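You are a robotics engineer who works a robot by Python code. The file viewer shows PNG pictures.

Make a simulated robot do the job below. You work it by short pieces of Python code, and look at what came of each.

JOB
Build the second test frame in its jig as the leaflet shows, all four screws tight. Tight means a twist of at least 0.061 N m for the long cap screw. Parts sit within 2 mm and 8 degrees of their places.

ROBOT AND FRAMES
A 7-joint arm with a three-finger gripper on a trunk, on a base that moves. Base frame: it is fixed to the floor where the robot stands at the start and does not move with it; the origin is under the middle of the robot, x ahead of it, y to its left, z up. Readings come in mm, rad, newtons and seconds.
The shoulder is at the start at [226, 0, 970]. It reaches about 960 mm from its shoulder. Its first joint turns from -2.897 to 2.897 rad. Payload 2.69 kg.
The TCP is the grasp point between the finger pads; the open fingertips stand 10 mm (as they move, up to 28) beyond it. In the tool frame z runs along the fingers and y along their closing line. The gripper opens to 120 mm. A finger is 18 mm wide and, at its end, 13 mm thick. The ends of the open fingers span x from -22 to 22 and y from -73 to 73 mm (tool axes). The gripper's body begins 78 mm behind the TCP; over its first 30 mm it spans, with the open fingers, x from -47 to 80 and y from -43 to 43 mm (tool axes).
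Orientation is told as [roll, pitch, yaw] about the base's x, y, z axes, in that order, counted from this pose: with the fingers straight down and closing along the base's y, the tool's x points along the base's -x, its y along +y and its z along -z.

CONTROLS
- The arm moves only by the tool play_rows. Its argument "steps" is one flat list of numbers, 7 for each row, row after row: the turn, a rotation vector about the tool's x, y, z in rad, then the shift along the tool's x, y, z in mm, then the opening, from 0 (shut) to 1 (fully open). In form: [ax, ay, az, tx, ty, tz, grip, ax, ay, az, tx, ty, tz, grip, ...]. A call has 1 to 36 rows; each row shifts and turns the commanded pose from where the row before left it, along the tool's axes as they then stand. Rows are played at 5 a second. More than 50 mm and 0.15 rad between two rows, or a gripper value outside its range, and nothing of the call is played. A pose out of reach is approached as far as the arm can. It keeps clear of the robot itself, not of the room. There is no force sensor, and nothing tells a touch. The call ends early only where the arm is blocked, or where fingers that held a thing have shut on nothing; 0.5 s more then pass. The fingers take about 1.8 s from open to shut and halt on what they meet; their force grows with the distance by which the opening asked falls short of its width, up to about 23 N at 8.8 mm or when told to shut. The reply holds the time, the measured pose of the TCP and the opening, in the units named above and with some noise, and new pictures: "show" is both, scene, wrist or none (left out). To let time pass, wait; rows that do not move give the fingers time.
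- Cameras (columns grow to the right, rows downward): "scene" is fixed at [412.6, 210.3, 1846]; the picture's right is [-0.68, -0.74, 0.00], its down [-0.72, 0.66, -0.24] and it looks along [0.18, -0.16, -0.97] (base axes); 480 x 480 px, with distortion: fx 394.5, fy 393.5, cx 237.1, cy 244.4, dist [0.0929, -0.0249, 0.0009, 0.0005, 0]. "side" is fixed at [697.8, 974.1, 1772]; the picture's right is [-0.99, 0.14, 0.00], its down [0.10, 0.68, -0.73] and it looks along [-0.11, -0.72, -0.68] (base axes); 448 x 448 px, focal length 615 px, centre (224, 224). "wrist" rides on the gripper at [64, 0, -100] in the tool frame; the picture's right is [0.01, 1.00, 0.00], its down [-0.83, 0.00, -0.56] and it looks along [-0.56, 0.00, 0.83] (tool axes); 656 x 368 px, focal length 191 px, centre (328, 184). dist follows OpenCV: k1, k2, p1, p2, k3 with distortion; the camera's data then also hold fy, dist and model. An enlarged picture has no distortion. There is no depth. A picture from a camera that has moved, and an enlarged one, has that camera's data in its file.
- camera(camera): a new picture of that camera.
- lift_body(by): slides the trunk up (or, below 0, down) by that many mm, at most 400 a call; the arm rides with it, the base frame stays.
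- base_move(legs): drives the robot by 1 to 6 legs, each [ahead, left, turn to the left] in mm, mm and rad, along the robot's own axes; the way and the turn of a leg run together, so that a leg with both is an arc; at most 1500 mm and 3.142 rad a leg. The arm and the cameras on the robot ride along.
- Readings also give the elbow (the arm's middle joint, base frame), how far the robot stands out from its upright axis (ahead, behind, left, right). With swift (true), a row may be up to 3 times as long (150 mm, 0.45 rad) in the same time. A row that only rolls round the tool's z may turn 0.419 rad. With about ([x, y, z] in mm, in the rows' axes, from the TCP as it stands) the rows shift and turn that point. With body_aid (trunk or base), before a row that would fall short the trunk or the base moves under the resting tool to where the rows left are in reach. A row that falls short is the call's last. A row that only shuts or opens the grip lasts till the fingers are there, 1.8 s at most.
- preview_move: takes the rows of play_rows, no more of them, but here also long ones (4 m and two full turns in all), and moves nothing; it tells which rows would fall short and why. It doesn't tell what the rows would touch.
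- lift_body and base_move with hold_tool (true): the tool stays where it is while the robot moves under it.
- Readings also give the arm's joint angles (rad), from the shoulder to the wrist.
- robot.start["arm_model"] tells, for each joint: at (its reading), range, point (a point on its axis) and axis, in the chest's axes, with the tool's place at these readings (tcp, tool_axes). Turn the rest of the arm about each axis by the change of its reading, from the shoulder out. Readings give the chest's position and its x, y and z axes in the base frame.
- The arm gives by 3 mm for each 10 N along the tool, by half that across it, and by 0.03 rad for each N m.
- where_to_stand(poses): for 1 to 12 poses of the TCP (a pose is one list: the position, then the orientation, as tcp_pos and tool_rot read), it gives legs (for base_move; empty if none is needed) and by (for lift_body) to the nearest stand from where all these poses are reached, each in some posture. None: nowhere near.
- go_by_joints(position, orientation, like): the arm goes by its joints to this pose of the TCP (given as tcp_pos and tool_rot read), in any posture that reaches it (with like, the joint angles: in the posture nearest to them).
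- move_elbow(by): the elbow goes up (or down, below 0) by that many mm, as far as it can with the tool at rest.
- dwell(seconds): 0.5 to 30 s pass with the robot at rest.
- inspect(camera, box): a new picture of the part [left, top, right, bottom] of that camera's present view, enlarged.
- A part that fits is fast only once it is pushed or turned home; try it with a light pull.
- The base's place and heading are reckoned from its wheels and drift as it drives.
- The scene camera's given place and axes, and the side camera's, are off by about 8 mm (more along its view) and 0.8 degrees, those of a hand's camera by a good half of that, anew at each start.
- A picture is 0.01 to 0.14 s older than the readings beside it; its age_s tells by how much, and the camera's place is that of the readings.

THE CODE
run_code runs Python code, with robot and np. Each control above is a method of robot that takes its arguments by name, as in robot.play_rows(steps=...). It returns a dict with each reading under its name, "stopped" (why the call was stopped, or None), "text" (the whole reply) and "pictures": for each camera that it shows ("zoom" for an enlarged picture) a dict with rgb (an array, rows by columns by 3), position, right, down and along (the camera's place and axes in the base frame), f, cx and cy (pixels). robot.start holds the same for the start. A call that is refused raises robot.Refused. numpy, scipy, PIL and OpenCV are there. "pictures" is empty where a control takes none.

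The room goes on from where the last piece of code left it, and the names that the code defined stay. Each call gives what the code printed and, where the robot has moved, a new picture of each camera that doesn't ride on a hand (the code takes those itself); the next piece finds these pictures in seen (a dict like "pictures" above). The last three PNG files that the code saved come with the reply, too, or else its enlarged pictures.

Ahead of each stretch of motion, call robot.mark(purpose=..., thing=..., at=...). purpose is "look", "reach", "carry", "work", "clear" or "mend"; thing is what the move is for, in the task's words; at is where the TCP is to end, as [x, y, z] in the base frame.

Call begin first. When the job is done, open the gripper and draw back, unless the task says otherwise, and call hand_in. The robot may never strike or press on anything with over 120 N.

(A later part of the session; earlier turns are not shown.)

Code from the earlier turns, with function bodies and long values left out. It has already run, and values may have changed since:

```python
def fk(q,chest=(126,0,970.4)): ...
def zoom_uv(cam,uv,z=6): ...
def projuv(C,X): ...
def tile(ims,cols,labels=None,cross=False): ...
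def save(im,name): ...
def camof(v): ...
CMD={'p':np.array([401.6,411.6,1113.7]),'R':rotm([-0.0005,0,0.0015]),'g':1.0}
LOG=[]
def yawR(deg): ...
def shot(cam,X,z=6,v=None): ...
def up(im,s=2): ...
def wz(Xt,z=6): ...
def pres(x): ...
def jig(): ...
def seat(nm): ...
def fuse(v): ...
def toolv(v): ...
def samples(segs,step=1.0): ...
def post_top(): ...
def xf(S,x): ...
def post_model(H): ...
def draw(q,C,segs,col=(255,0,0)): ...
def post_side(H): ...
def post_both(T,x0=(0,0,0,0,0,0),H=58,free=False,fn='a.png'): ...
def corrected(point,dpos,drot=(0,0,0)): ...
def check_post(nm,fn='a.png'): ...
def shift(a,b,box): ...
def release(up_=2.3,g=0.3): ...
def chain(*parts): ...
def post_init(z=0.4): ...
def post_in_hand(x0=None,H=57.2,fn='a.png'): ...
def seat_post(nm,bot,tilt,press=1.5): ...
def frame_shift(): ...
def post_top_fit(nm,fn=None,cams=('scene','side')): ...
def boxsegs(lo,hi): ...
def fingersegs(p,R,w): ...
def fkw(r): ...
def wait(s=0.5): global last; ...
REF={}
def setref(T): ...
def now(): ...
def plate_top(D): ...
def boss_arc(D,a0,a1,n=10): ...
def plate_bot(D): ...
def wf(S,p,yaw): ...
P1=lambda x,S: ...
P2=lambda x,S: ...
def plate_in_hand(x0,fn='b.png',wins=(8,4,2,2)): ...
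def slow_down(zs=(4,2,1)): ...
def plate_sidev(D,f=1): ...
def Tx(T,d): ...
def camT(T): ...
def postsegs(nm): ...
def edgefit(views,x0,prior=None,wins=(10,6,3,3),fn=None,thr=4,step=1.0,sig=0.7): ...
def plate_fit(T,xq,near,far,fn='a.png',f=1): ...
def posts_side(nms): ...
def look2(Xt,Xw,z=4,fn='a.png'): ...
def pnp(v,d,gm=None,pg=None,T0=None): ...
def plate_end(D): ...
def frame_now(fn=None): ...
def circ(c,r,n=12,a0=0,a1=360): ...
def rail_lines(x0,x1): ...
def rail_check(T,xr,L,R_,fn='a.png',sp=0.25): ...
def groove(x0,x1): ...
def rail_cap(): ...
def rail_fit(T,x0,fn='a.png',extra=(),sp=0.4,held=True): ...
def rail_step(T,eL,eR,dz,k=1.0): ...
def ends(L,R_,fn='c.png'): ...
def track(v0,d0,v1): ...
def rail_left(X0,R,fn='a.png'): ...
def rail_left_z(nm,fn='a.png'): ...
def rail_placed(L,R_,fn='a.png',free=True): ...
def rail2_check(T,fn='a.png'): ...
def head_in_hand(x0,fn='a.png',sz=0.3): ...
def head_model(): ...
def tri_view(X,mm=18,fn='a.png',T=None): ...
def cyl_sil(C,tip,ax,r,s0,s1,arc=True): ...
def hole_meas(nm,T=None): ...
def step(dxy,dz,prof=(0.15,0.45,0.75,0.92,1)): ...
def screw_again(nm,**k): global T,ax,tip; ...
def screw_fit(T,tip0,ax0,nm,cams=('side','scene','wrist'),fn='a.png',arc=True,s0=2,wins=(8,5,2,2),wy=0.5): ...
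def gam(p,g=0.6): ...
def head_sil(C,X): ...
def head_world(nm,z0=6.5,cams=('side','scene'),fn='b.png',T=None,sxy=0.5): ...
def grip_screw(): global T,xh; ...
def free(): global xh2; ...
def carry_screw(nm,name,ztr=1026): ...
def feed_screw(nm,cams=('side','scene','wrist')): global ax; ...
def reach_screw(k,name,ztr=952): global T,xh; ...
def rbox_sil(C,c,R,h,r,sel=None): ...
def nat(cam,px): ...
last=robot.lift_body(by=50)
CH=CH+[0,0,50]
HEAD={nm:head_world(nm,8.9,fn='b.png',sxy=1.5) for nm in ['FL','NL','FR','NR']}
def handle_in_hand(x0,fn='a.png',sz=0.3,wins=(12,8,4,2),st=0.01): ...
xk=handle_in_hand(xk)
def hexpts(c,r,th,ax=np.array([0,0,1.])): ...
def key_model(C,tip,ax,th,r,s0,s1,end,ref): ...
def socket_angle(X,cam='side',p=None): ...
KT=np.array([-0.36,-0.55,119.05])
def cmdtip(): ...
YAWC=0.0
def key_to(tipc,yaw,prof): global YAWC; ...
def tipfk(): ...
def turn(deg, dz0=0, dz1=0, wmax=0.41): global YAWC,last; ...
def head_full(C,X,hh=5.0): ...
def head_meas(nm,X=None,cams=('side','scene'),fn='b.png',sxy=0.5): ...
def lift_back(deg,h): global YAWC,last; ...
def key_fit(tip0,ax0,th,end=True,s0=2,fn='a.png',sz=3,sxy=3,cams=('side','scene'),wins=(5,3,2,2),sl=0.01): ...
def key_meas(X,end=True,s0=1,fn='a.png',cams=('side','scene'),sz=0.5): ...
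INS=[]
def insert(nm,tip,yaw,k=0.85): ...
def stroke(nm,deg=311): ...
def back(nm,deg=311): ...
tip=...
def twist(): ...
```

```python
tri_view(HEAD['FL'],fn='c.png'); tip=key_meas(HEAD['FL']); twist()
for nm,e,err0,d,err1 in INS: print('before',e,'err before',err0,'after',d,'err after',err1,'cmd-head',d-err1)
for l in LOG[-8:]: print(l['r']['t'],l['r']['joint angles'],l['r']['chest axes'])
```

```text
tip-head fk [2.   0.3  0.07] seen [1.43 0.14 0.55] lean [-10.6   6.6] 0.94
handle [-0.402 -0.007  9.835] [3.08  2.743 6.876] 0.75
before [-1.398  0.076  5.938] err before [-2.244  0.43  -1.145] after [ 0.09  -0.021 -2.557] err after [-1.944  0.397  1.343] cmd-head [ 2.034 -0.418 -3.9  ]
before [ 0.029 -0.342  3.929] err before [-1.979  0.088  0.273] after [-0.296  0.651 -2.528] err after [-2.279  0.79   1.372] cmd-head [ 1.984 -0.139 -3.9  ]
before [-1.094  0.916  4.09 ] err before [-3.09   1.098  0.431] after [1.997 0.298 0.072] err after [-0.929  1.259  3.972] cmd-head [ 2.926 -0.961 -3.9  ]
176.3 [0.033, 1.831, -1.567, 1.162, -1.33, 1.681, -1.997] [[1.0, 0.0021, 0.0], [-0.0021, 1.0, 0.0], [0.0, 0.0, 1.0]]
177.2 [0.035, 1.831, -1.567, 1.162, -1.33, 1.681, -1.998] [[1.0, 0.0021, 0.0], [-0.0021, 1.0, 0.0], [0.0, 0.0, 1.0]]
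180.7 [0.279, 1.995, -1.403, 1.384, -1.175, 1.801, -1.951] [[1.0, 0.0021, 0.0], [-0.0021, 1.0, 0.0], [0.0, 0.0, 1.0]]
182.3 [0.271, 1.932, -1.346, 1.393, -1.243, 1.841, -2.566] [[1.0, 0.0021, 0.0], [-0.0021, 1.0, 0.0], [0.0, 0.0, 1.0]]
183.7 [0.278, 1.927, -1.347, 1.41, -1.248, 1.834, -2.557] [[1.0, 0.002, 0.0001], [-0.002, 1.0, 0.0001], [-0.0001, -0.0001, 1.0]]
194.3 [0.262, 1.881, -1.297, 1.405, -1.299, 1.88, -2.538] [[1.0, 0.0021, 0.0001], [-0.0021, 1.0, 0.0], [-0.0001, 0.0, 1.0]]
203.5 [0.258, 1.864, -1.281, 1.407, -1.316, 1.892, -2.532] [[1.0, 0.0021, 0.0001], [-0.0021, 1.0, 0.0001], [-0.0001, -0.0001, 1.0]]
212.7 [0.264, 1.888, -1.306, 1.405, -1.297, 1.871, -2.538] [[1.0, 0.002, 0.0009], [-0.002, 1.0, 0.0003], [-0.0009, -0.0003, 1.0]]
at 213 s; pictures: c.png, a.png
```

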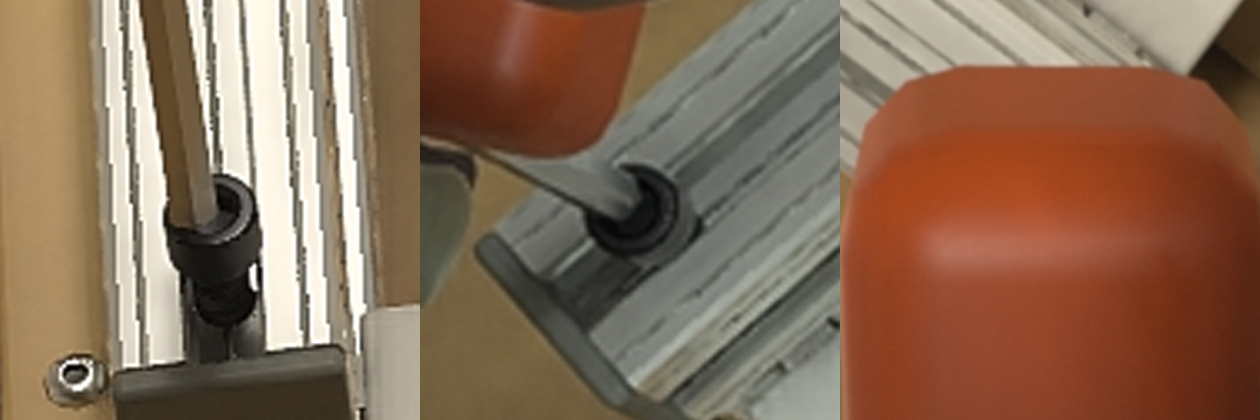

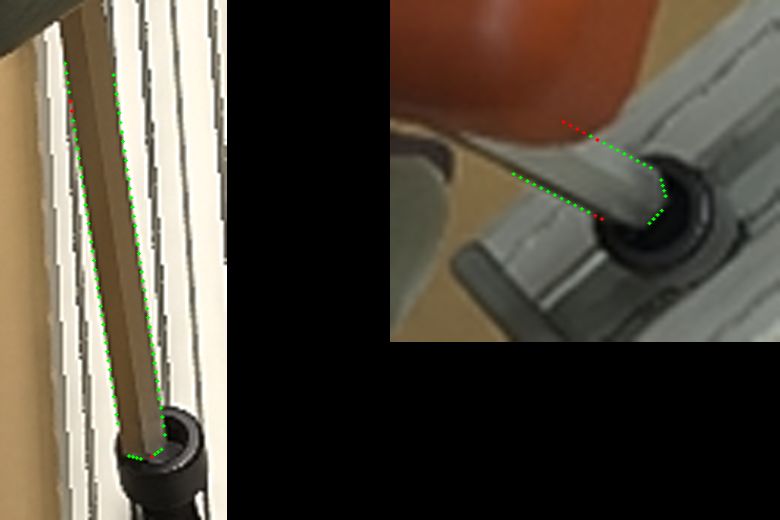

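```python
BASE=np.array([41.,71,0])
def fkw(r):
    p,R,_=fk(r['joint angles'],np.zeros(3)); A=np.array(r['chest axes']).T
    return BASE+np.array([125.3,-0.4,0])+A@np.array([0,0,CH[2]])+A@p,A@R
REF['dp']=REF['dp']+(tip-tipfk())
robot.mark(purpose='mend',thing='far left long cap screw',at=(HEAD['FL']+[0,0,116]).tolist())
t=HEAD['FL']+[1.7,-0.6,0.6]
key_to(t,YAWC,[(1,0,0.6),(1,0.5,1.1),(1,1,1.1),(1,1,1)])
tip=key_meas(HEAD['FL'])
def insert(nm,tip,yaw,k=0.6):
    REF['dp']=REF['dp']+(tip-tipfk()); e=tip-HEAD[nm]; err0=tip-cmdtip()
    tgt=cmdtip()-np.r_[k*e[:2],0]; tgt[2]=HEAD[nm][2]-2.6-1.0
    key_to(tgt,yaw,[(1,1,c) for c in (0.04,0.18,0.42,0.72,1)]); d=tipfk()-HEAD[nm]; INS.append((nm,e,err0,d,tipfk()-cmdtip())); print('inserted',np.round(d,2),'cmd',np.round(tgt-HEAD[nm],2))
    return d[2]<-1.6
e=tip-HEAD['FL']
if np.abs(e[:2]).max()<1: print(insert('FL',tip,36))
tri_view(HEAD['FL'],fn='c.png')
```

```text
tip-head fk [-0.58  1.05  1.71] seen [-0.74 -0.01  1.52] lean [-2.3  5.8] 0.88
inserted [ 0.22 -0.17 -2.35] cmd [ 2.15 -0.59 -3.6 ]
True
at 215 s; pictures: scene, side, a.png, c.png
```

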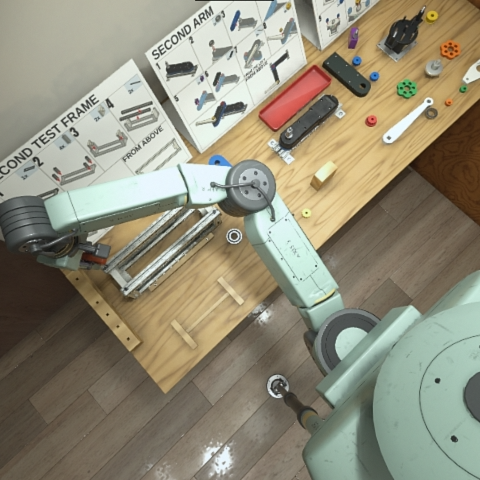

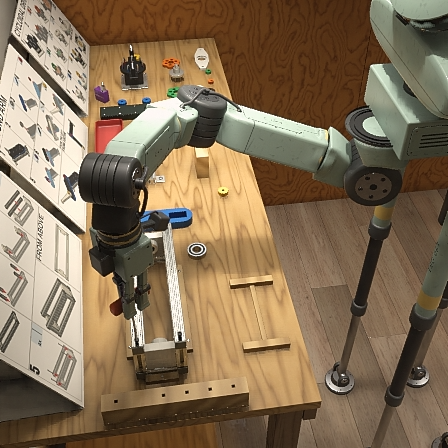

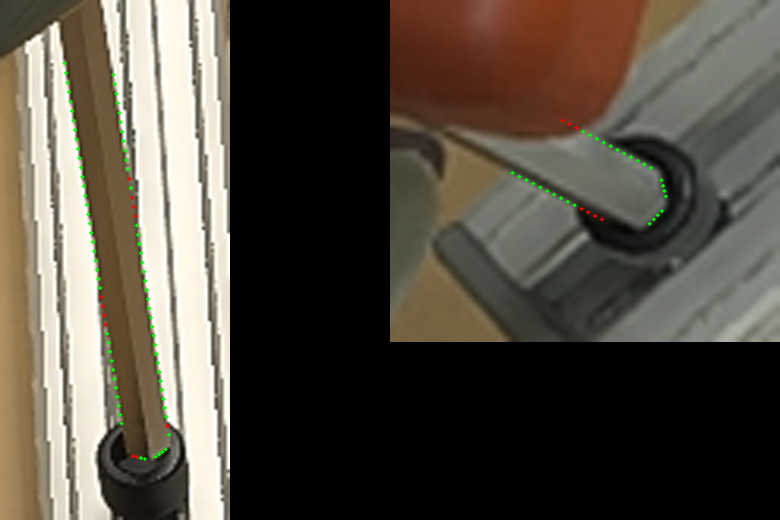

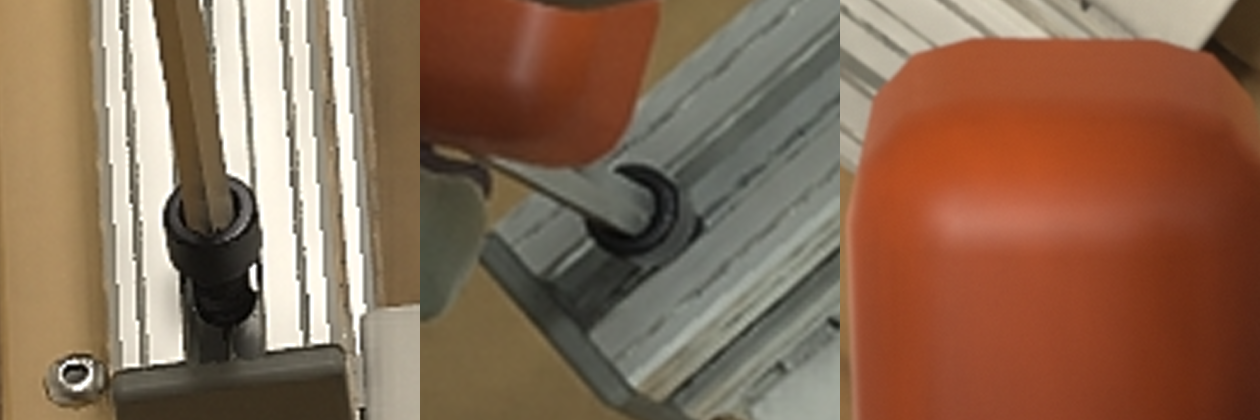

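```python
robot.mark(purpose='work',thing='far left long cap screw',at=(HEAD['FL']+[0,0,116]).tolist())
def lift_back(deg,h,down=1.6):
    global last,YAWC
    a=np.radians(deg); b=0.1; n=1
    while True:
        st=np.array([min(0.41,0.14*(i+1),0.14*(n-i)) for i in range(n)])
        if st.sum()>=a-b-0.04-1e-9: break
        n+=1
    st=st*(a-b-0.04)/st.sum(); g=float(CMD['g'])
    rows=[0,0,-b,0,0,-2.0,g, 0,0,0,0,0,-(h-2.0),g]
    for i,s in enumerate(st): rows+=[0,0,-float(s),0,0,down/2 if i==n-1 else 0,g]
    rows+=[0,0,-0.04,0,0,down/2,g]
    t=cmdtip()+[0,0,h-down]
    last=robot.play_rows(steps=rows,about=KT.tolist())
    YAWC+=deg; CMD['R']=yawR(YAWC); CMD['p']=t-CMD['R']@KT
    if last['stopped']: print('STOPPED',last['text'])
def back(nm,deg=311,sunk=0.66):
    lift_back(deg,7.0); x,q=head_meas(nm,HEAD[nm]-[0,0,0.26+sunk],fn='b.png'); HEAD[nm]=x+[0,0,0.26]; return key_meas(HEAD[nm])
stroke('FL'); twist(); tip=back('FL')
assert insert('FL',tip,36)
lag=turn(200,0.4,0.1); tw=twist()
if abs(lag)<12 and abs(tw)<0.02:
    lag=turn(111,0.2,0,0.28); tw=twist()
head_meas('FL',HEAD['FL']-[0,0,0.9]); tri_view(HEAD['FL'],fn='c.png')
```

```text
t 218.7 yaw -275 q7 2.829 rot err [ 0.9 -3.2 -2. ] tip err [-1.98  0.67  1.78] grip 17.7
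head FL [-0.43  1.23  5.99] 0.75
handle [-0.484  0.035 10.226] [ 5.438  5.382 -2.473] 0.89
head FL [-0.45  1.28  6.02] 0.89
tip-head fk [-0.12 -0.59  3.39] seen [ 0.06 -0.23  2.57] lean [-0.7  4.9] 0.9
inserted [ 0.05  0.04 -2.54] cmd [ 1.99 -0.49 -3.6 ]
t 226.3 yaw -164 q7 0.887 rot err [-0.8 -0.  -2.1] tip err [-2.77  0.63  1.96] grip 17.7
handle [-0.411  0.001  9.689] [ -2.842 -12.68   -0.496] 0.69
t 228.2 yaw -275 q7 2.812 rot err [ 0.7 -4.4 -3.2] tip err [-1.84 -0.03  1.2 ] grip 17.7
handle [-0.464  0.022 10.204] [ 6.286  5.24  -1.931] 0.89
head FL [-0.42  1.2   5.24] 0.78
at 228 s; pictures: scene, side, a.png, b.png, c.png
```

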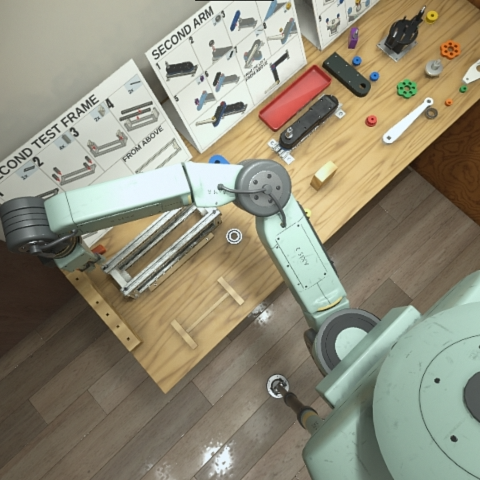

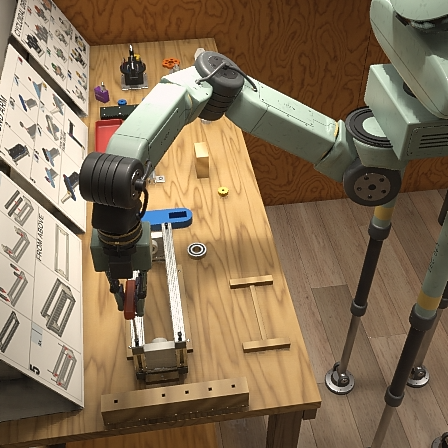

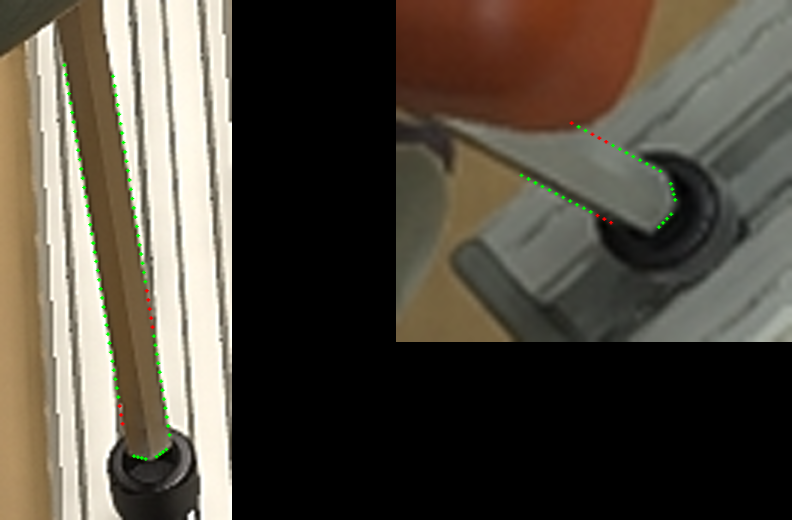

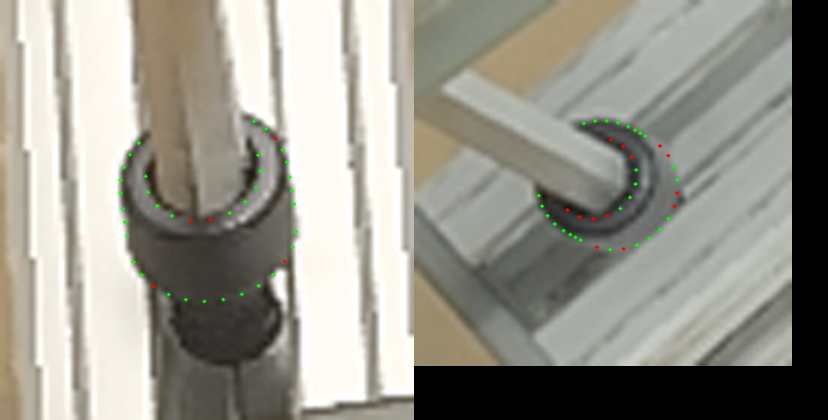

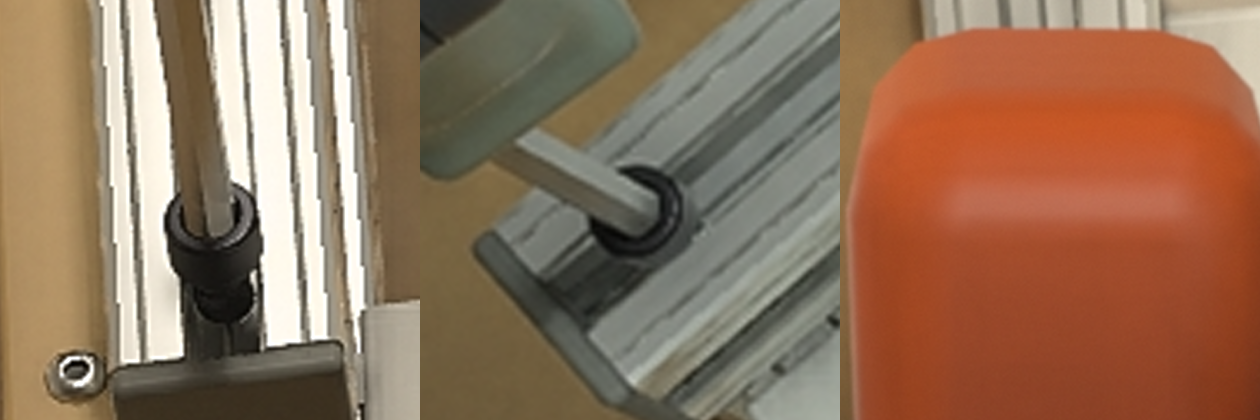

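```python
tip=back('FL')
assert insert('FL',tip,36)
def snug(first,stepdeg=20,ymin=-275):
    d=first
    while YAWC-d>=ymin-1e-6:
        lag=turn(d,0.3 if d>60 else 0.03,0,0.28); tw=twist()
        if lag>7 or abs(tw)>0.02 or last['grip_width']>18.6 or last['stopped']: return True
        d=stepdeg
    return False
print(snug(131)); head_meas('FL',HEAD['FL']-[0,0,0.7]); tri_view(HEAD['FL'],fn='c.png')
```

```text
head FL [-0.44  1.18  5.32] 0.85
tip-head fk [0.81 0.78 0.74] seen [0.05 1.34 1.18] lean [-1.6  3.2] 0.92
inserted [-0.34 -0.3  -2.38] cmd [ 1.96 -1.2  -3.6 ]
t 235.8 yaw -95 q7 -0.311 rot err [ 4.2  4.9 -3.7] tip err [-3.06  1.52  0.95] grip 17.7
handle [-0.486 -0.037 10.072] [-0.799  6.998  0.031] 0.79
t 236.8 yaw -115 q7 0.035 rot err [ 3.5  5.  -0.7] tip err [-3.31  0.83  1.05] grip 17.7
handle [-0.441  0.021  9.945] [1.666 8.735 3.638] 0.84
t 237.8 yaw -135 q7 0.394 rot err [ 7.1  0.6 -1.2] tip err [-3.1   2.15  1.69] grip 17.7
handle [-0.316  0.059  9.659] [-1.383 15.781  4.322] 0.8
t 238.7 yaw -155 q7 0.742 rot err [ 4.5  5.  -7.8] tip err [-3.39  1.76  1.61] grip 17.7
handle [-0.396  0.015  9.934] [0.031 8.129 1.34 ] 0.8
t 239.8 yaw -175 q7 1.1 rot err [ 0.5  5.3 -8.6] tip err [-3.47  1.41  0.81] grip 17.7
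handle [-0.424 -0.044 10.018] [ 6.931  6.143 -0.604] 0.78
t 240.8 yaw -195 q7 1.438 rot err [ 5.9 -3.7 -6. ] tip err [-3.25  2.29  1.5 ] grip 17.7
handle [-0.352 -0.052  9.831] [6.577 8.693 0.335] 0.85
t 241.9 yaw -215 q7 1.794 rot err [ 5.  -0.6 -9.8] tip err [-2.91  1.04  0.58] grip 17.7
handle [-0.418 -0.019 10.003] [-1.625  6.979 -1.214] 0.84
t 242.9 yaw -235 q7 2.14 rot err [ 7.   4.8 -2. ] tip err [-3.3   2.33  1.21] grip 17.7
handle [-0.392 -0.009  9.927] [ 1.017  9.667 -0.73 ] 0.93
t 243.8 yaw -255 q7 2.475 rot err [ 0.2  0.1 -1.5] tip err [-2.9   1.04  0.96] grip 17.7
handle [-0.413 -0.013 10.001] [3.029 1.027 0.71 ] 0.94
t 244.6 yaw -275 q7 2.806 rot err [ 3.1 -0.1  4.6] tip err [-2.9   1.56  1.34] grip 17.7
handle [-0.444  0.044 10.161] [ 8.227  5.189 -1.839] 0.9
False
head FL [-0.33  1.16  4.55] 0.76
at 245 s; pictures: scene, side, a.png, b.png, c.png
```

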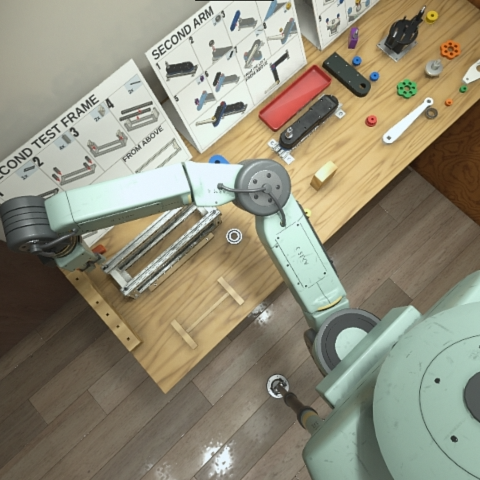

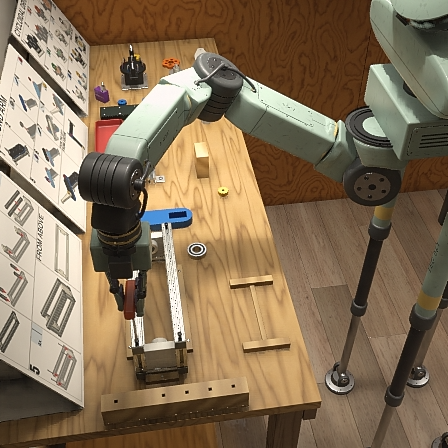

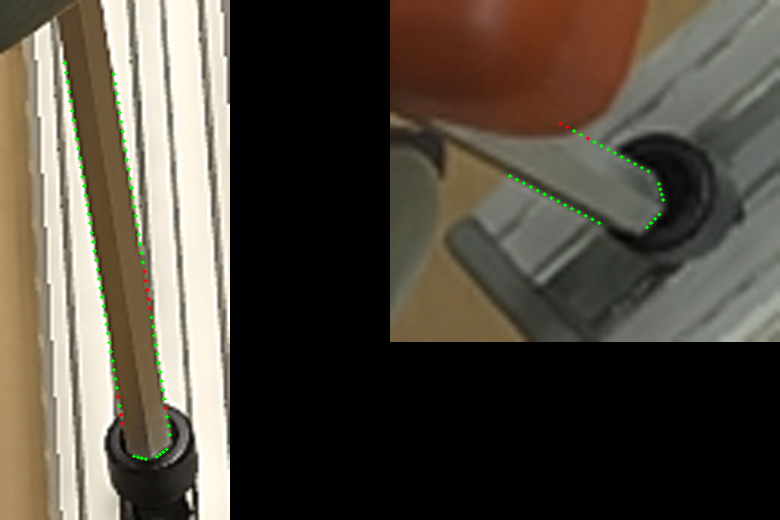

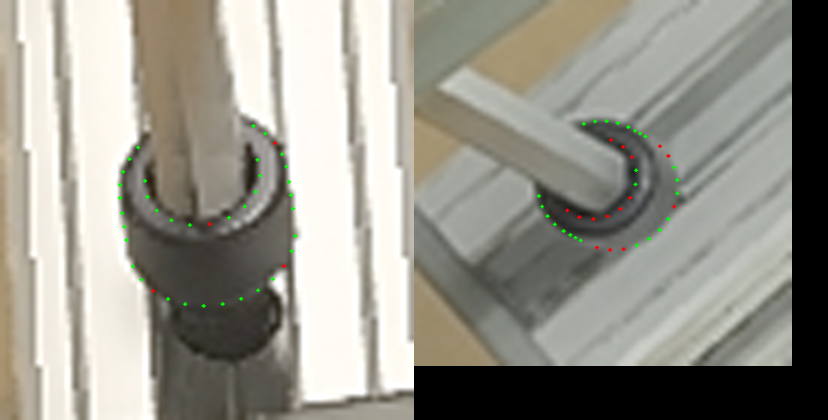

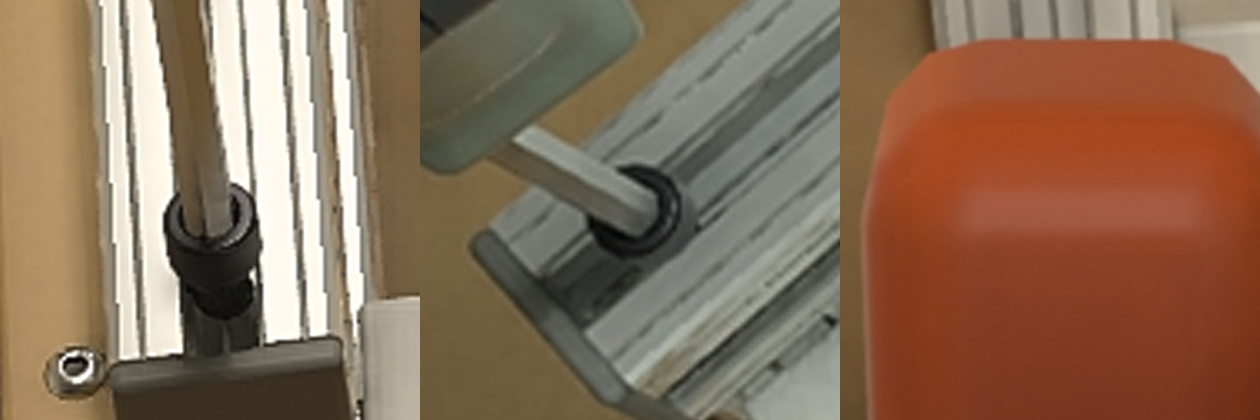

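```python
p=robot.inspect(camera='scene',box=[75,160,155,240])['pictures']['zoom']; save(up(p['rgb'],1.5),'a.png')
p=robot.inspect(camera='side',box=[20,268,95,343])['pictures']['zoom']; save(np.ascontiguousarray(np.rot90(up(p['rgb'],2.4),-1)),'b.png')
```

```text
at 245 s; pictures: a.png, b.png
```

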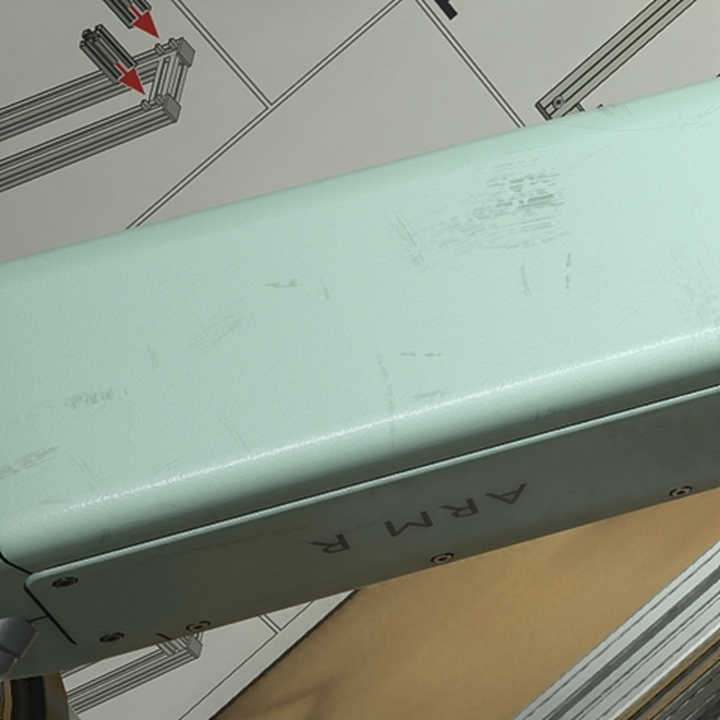

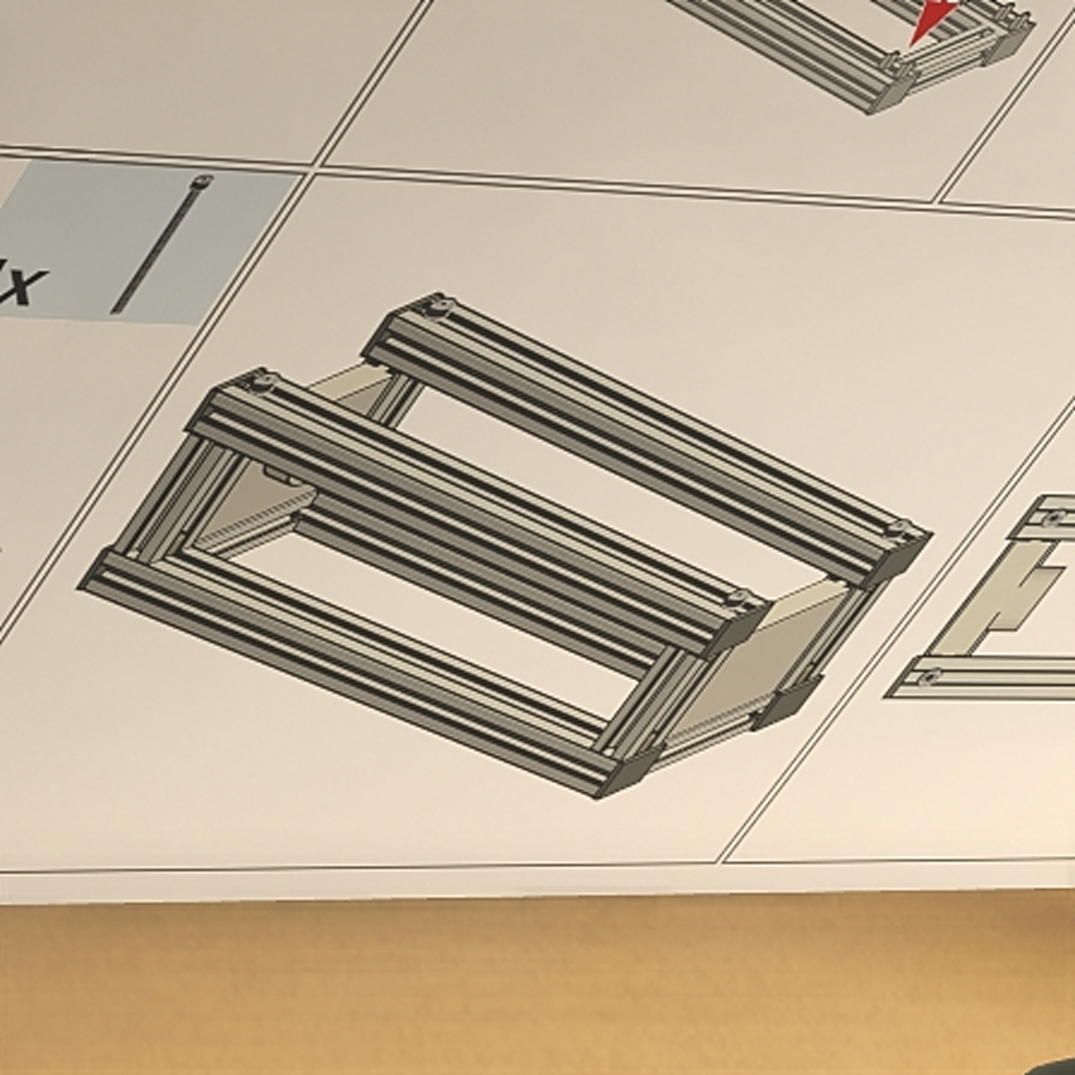

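```python
a=wz([8,0,5],3)
lag=turn(8,0.03,0,0.14); tw=twist(); print(last['joint angles'])
b=wz([8,0,5],3); save(tile([a['rgb'][:,150:500],b['rgb'][:,150:500]],2),'a.png'); tri_view(HEAD['FL'],fn='c.png')
```

```text
t 245.3 yaw -283 q7 2.941 rot err [-1.5  3.5 -1.8] tip err [-2.49  1.38  1.31] grip 17.7
handle [-0.421  0.013 10.091] [10.241  2.69   0.06 ] 0.88
[0.298, 2.091, -1.548, 1.403, -1.056, 1.676, 2.941]
at 245 s; pictures: scene, side, a.png, c.png
```

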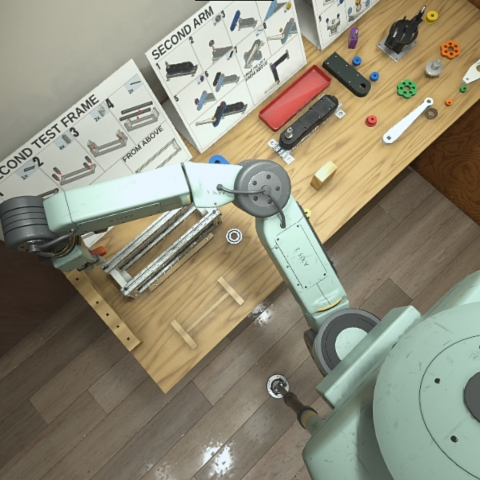

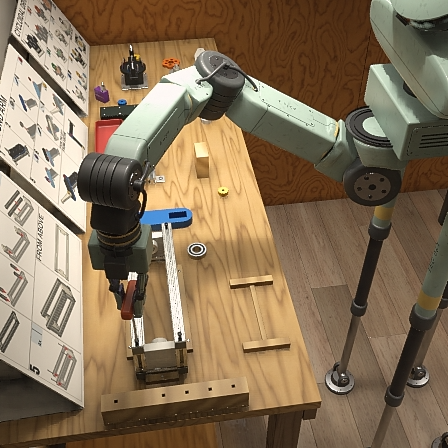

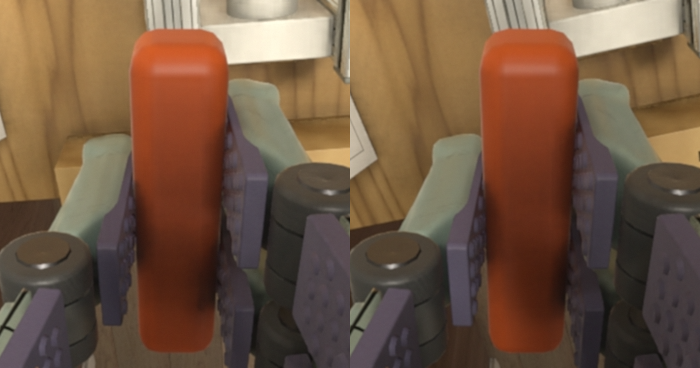

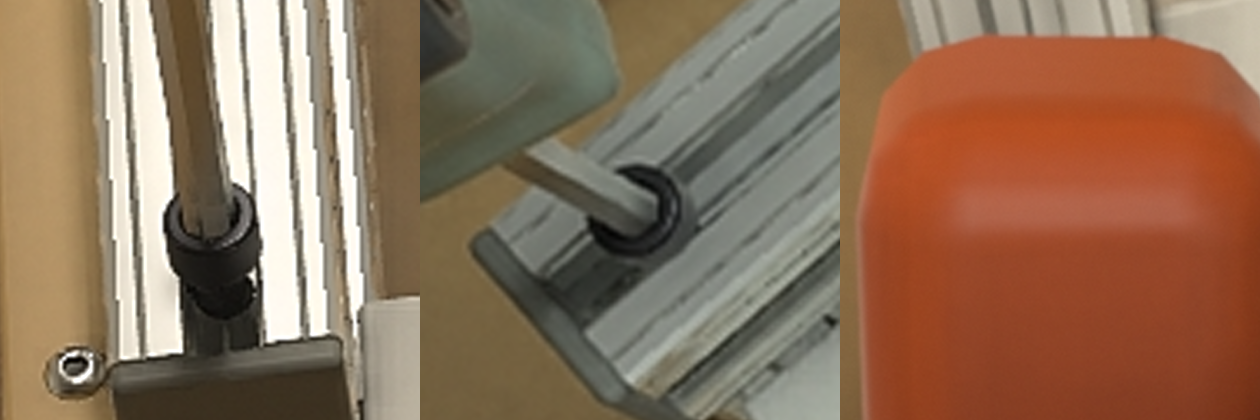

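```python
lift_back(191,9.5); x,q=head_meas('FL',HEAD['FL']-[0,0,0.95]); HEAD['FL']=x+[0,0,0.26]
print('socket',socket_angle(HEAD['FL']),'expected',YAWC%60)
tip=key_meas(HEAD['FL']); tri_view(HEAD['FL'],10,fn='c.png')
```

```text
head FL [-0.32  1.05  4.68] 0.9
socket (31.0, 0.48) expected 28
tip-head fk [-1.93  0.05  3.2 ] seen [-0.69  0.49  4.04] lean [3.6 2.6] 0.94
at 248 s; pictures: scene, side, b.png, a.png, c.png
```

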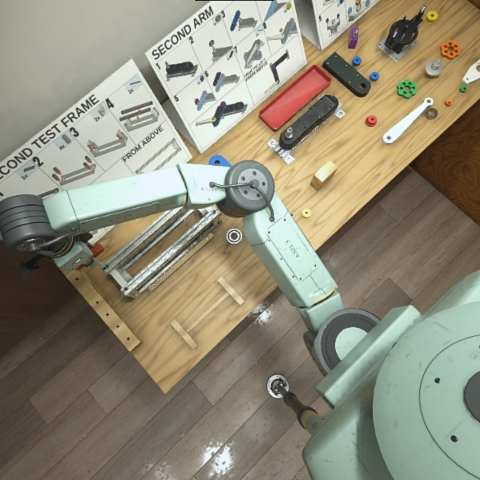

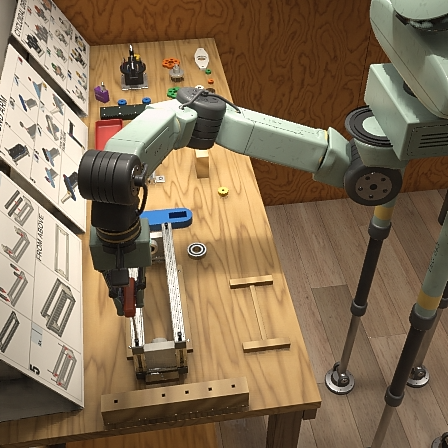

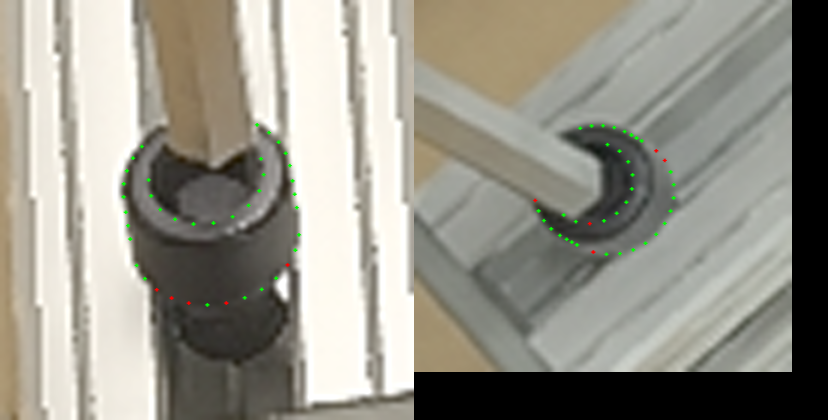

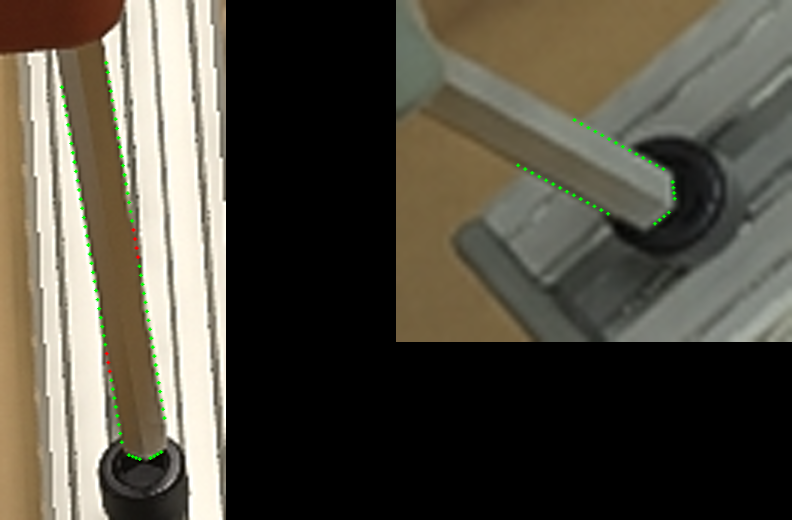

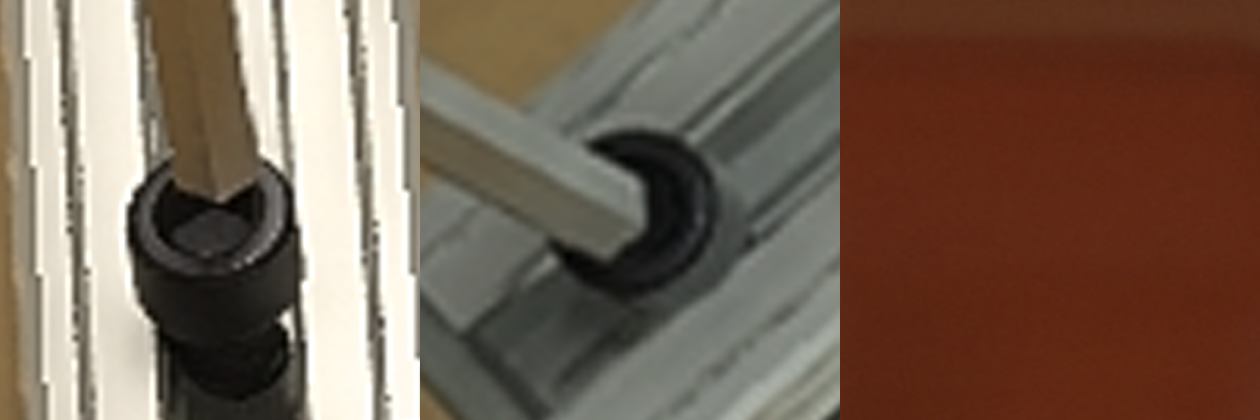

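```python
import inspect as _i
print(HEAD, YAWC, cmdtip(), tipfk(), tip)
```

```text
{'FL': array([749.054, 325.296, 901.561]), 'NL': array([674.625, 325.344, 905.539]), 'FR': array([748.738,  45.589, 907.323]), 'NR': array([675.073,  45.417, 905.795])} -92 [750.888 324.232 905.905] [747.128 325.341 904.758] [748.363 325.783 905.602]
at 248 s; pictures: none, as the robot has not moved
```

```python
robot.mark(purpose='work',thing='far left long cap screw',at=(HEAD['FL']+[0,0,116.5]).tolist())
e=tip-HEAD['FL']; REF['dp']=REF['dp']+(tip-tipfk())
tgt=cmdtip()-np.r_[0.6*e[:2],e[2]-1.3]
key_to(tgt,-90,[(0.3,0.5,0.3),(0.8,1,0.8),(1,1,1)])
tip=key_meas(HEAD['FL'])
```

```text
tip-head fk [0.3  0.74 3.03] seen [0.14 0.41 1.39] lean [3.2 2.6] 0.96
at 249 s; pictures: scene, side, a.png
```

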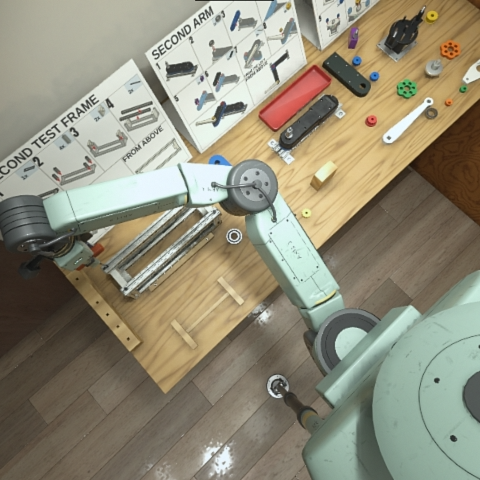

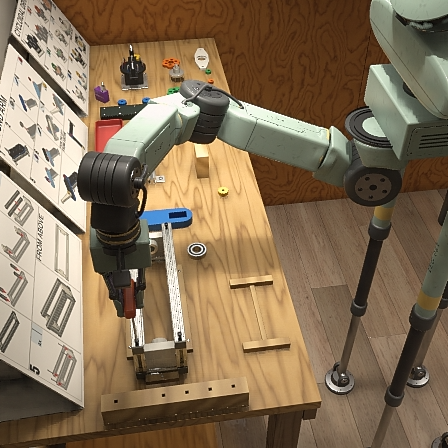

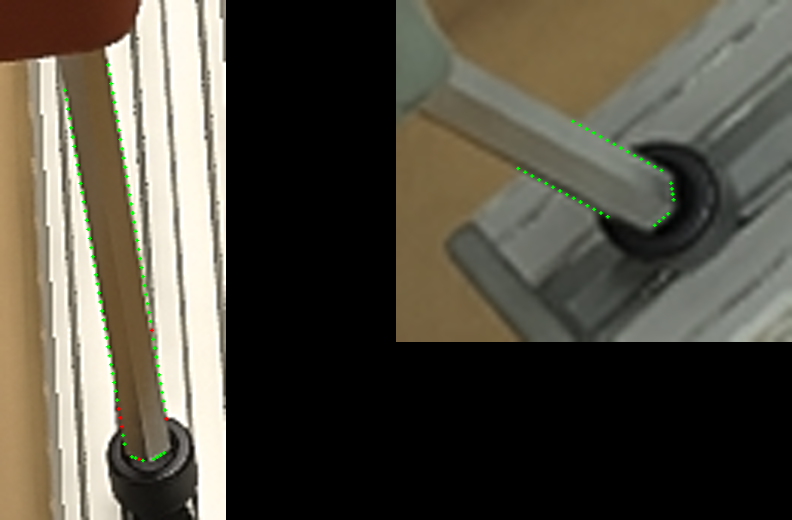

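```python
ok=insert('FL',tip,YAWC); print(ok)
t=key_meas(HEAD['FL'],end=False)
for r in INS: print(r[0],*[np.round(v,2) for v in r[1:]])
```

```text
inserted [ 0.37 -0.19 -2.75] cmd [ 2.17 -1.6  -3.6 ]
True
tip-head fk [ 0.37 -0.19 -2.75] seen [ 0.2  -0.14 -2.75] lean [5.5 0.1] 0.94
FL [-1.4   0.08  5.94] [-2.24  0.43 -1.14] [ 0.09 -0.02 -2.56] [-1.94  0.4   1.34]
FL [ 0.03 -0.34  3.93] [-1.98  0.09  0.27] [-0.3   0.65 -2.53] [-2.28  0.79  1.37]
FL [-1.09  0.92  4.09] [-3.09  1.1   0.43] [2.   0.3  0.07] [-0.93  1.26  3.97]
FL [-0.74 -0.01  1.52] [-2.44  0.59  0.92] [ 0.22 -0.17 -2.35] [-1.93  0.42  1.25]
FL [ 0.06 -0.23  2.57] [-1.97  0.4   0.89] [ 0.05  0.04 -2.54] [-1.95  0.53  1.06]
FL [0.05 1.34 1.18] [-1.93  1.73 -0.61] [-0.34 -0.3  -2.38] [-2.29  0.9   1.22]
FL [0.14 0.41 1.39] [-2.11  1.77 -0.21] [ 0.37 -0.19 -2.75] [-1.8   1.42  0.85]
at 250 s; pictures: scene, side, a.png
```

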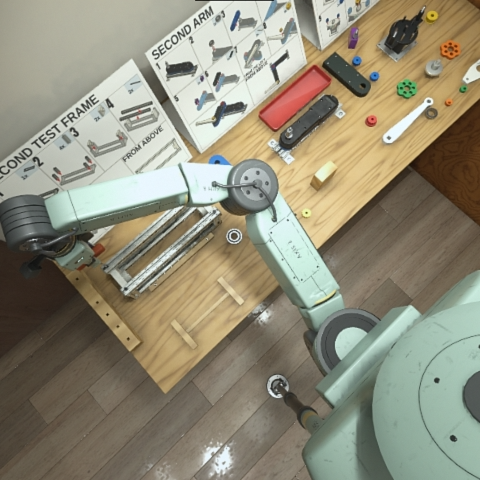

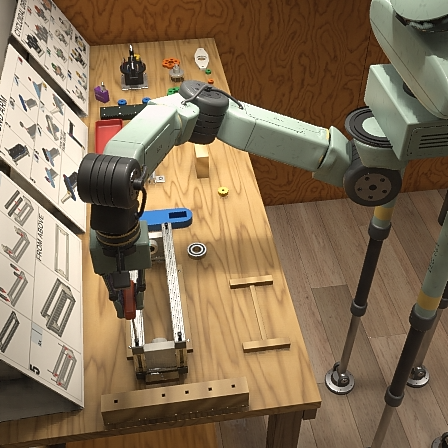

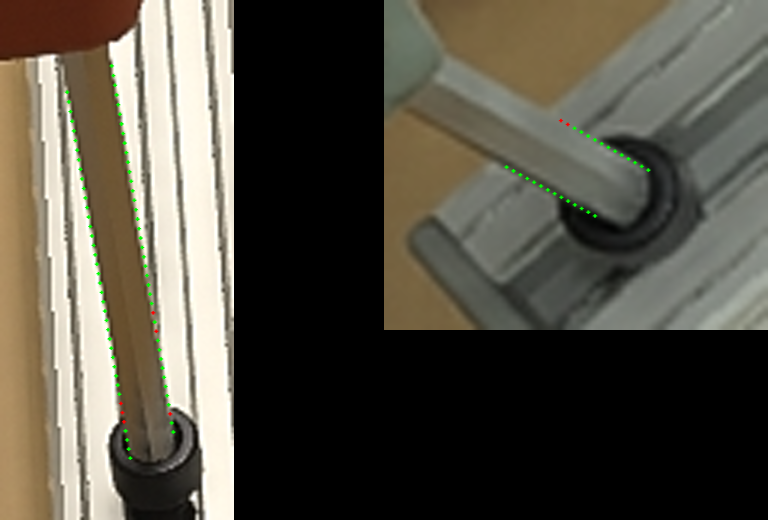

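```python
print('tw0',twist())
r=snug(45,35,-276); print(r)
x,q=head_meas('FL',HEAD['FL']-[0,0,0.5])
```

```text
handle [-0.529  0.014 10.142] [-1.827  7.431 -0.195] 0.84
tw0 -0.00019484566142966502
t 251.6 yaw -135 q7 0.412 rot err [-2.4 -4.   0.3] tip err [-2.49  2.78  1.37] grip 17.8
handle [-0.32   0.039  9.827] [5.264 9.754 1.377] 0.78
t 252.8 yaw -170 q7 0.986 rot err [-0.3  0.7 11.6] tip err [-2.47  2.6   1.1 ] grip 17.8
handle [-0.324 -0.096 10.022] [  3.221  -1.562 -12.301] 0.76
True
head FL [-0.25  1.06  4.73] 0.81
at 253 s; pictures: scene, side, b.png
```

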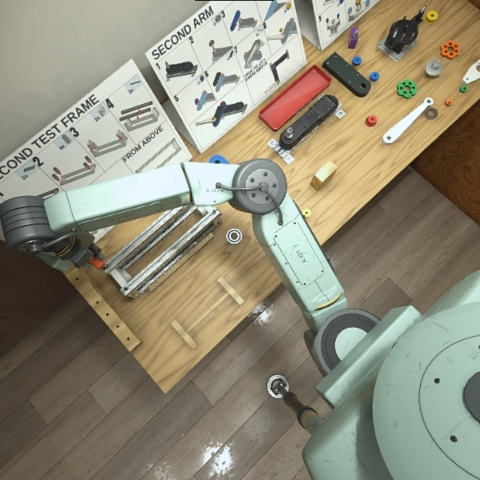

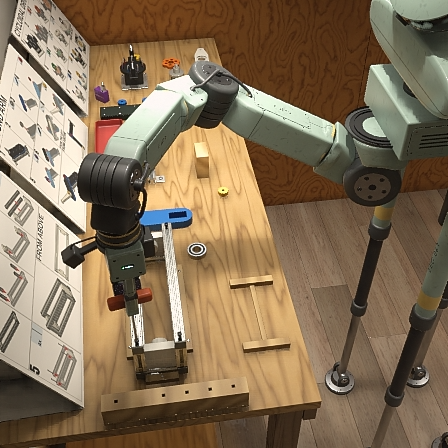

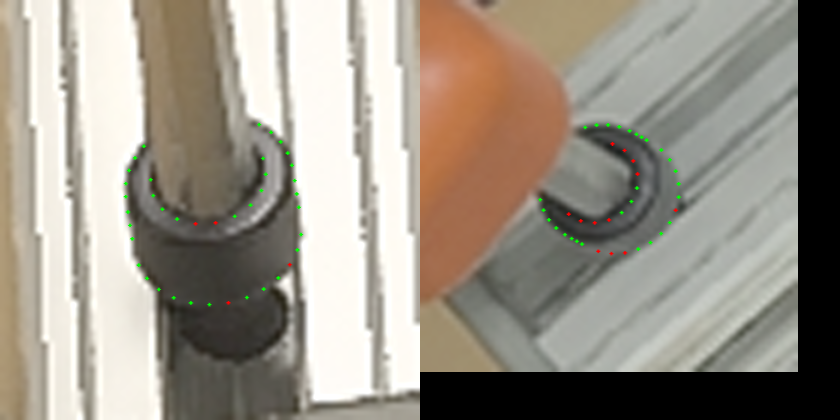

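```python
for i in range(2): twist()
lag=turn(4); 
for i in range(3): twist()
print(last['joint angles'], last['tool_rot'])
```

```text
handle [-0.337 -0.097 10.032] [  2.53   -1.679 -12.09 ] 0.78
handle [-0.331 -0.098 10.022] [  3.186  -1.181 -12.306] 0.76
t 253.3 yaw -174 q7 1.045 rot err [ 0.8  3.  18.6] tip err [-2.46  2.79  0.89] grip 17.8
handle [-0.342 -0.121 10.137] [  0.809   1.349 -12.495] 0.75
handle [-0.342 -0.13  10.15 ] [  1.501   0.925 -12.779] 0.81
handle [-0.344 -0.124 10.156] [  0.933   0.693 -12.632] 0.81
[0.295, 2.033, -1.48, 1.403, -1.121, 1.726, 1.045] [-0.004, -0.004, -3.021]
at 253 s; pictures: scene, side, 1244_zoom.png, 1245_zoom.png, 1246_zoom.png
```

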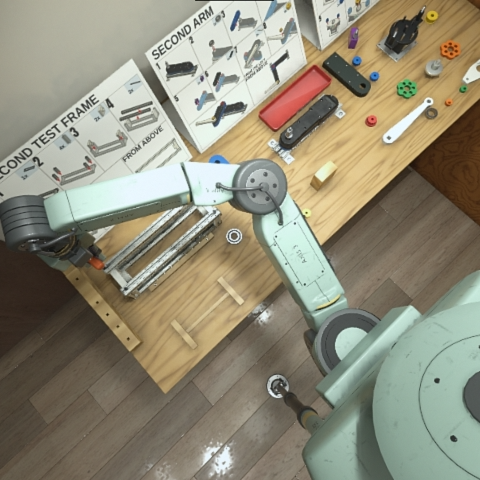

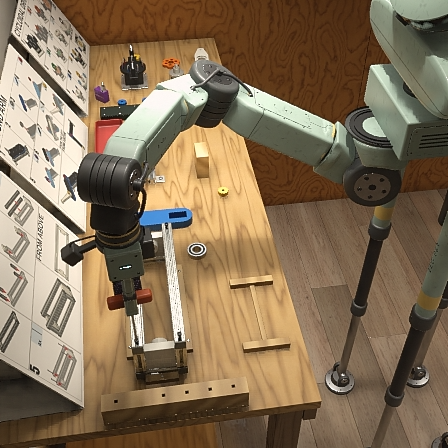

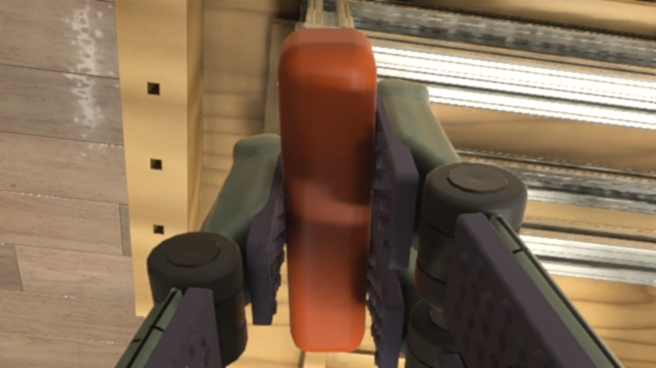

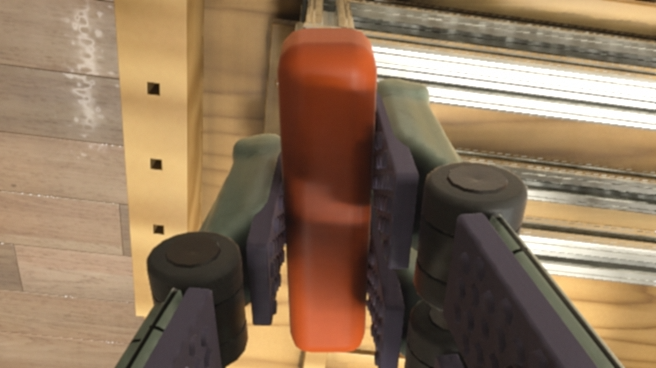

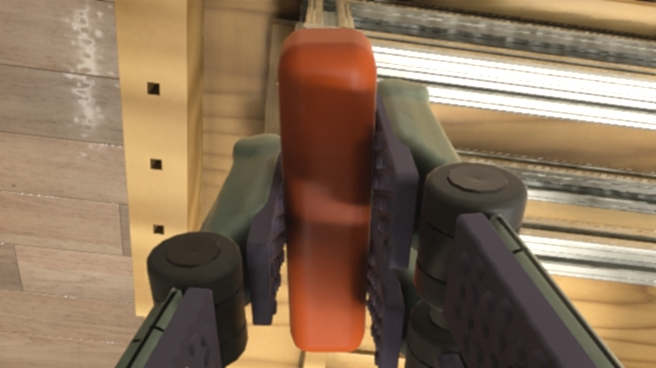

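```python
lag=turn(8); 
for i in range(2): twist()
x,q=head_meas('FL',HEAD['FL']-[0,0,0.5])
tile([shot('side',HEAD['FL'])['rgb'],shot('scene',HEAD['FL'])['rgb']],2) if False else None
tri_view(HEAD['FL'],20,'c.png')
```

```text
t 253.9 yaw -182 q7 1.196 rot err [-0.3 -1.5 10.9] tip err [-0.91  1.41 -0.32] grip 17.8
handle [-0.338 -0.079 10.047] [  1.378   6.27  -11.365] 0.77
handle [-0.336 -0.077 10.05 ] [  1.345   6.166 -11.22 ] 0.77
head FL [0.84 0.34 4.67] 0.88
at 254 s; pictures: scene, side, b.png, c.png
```

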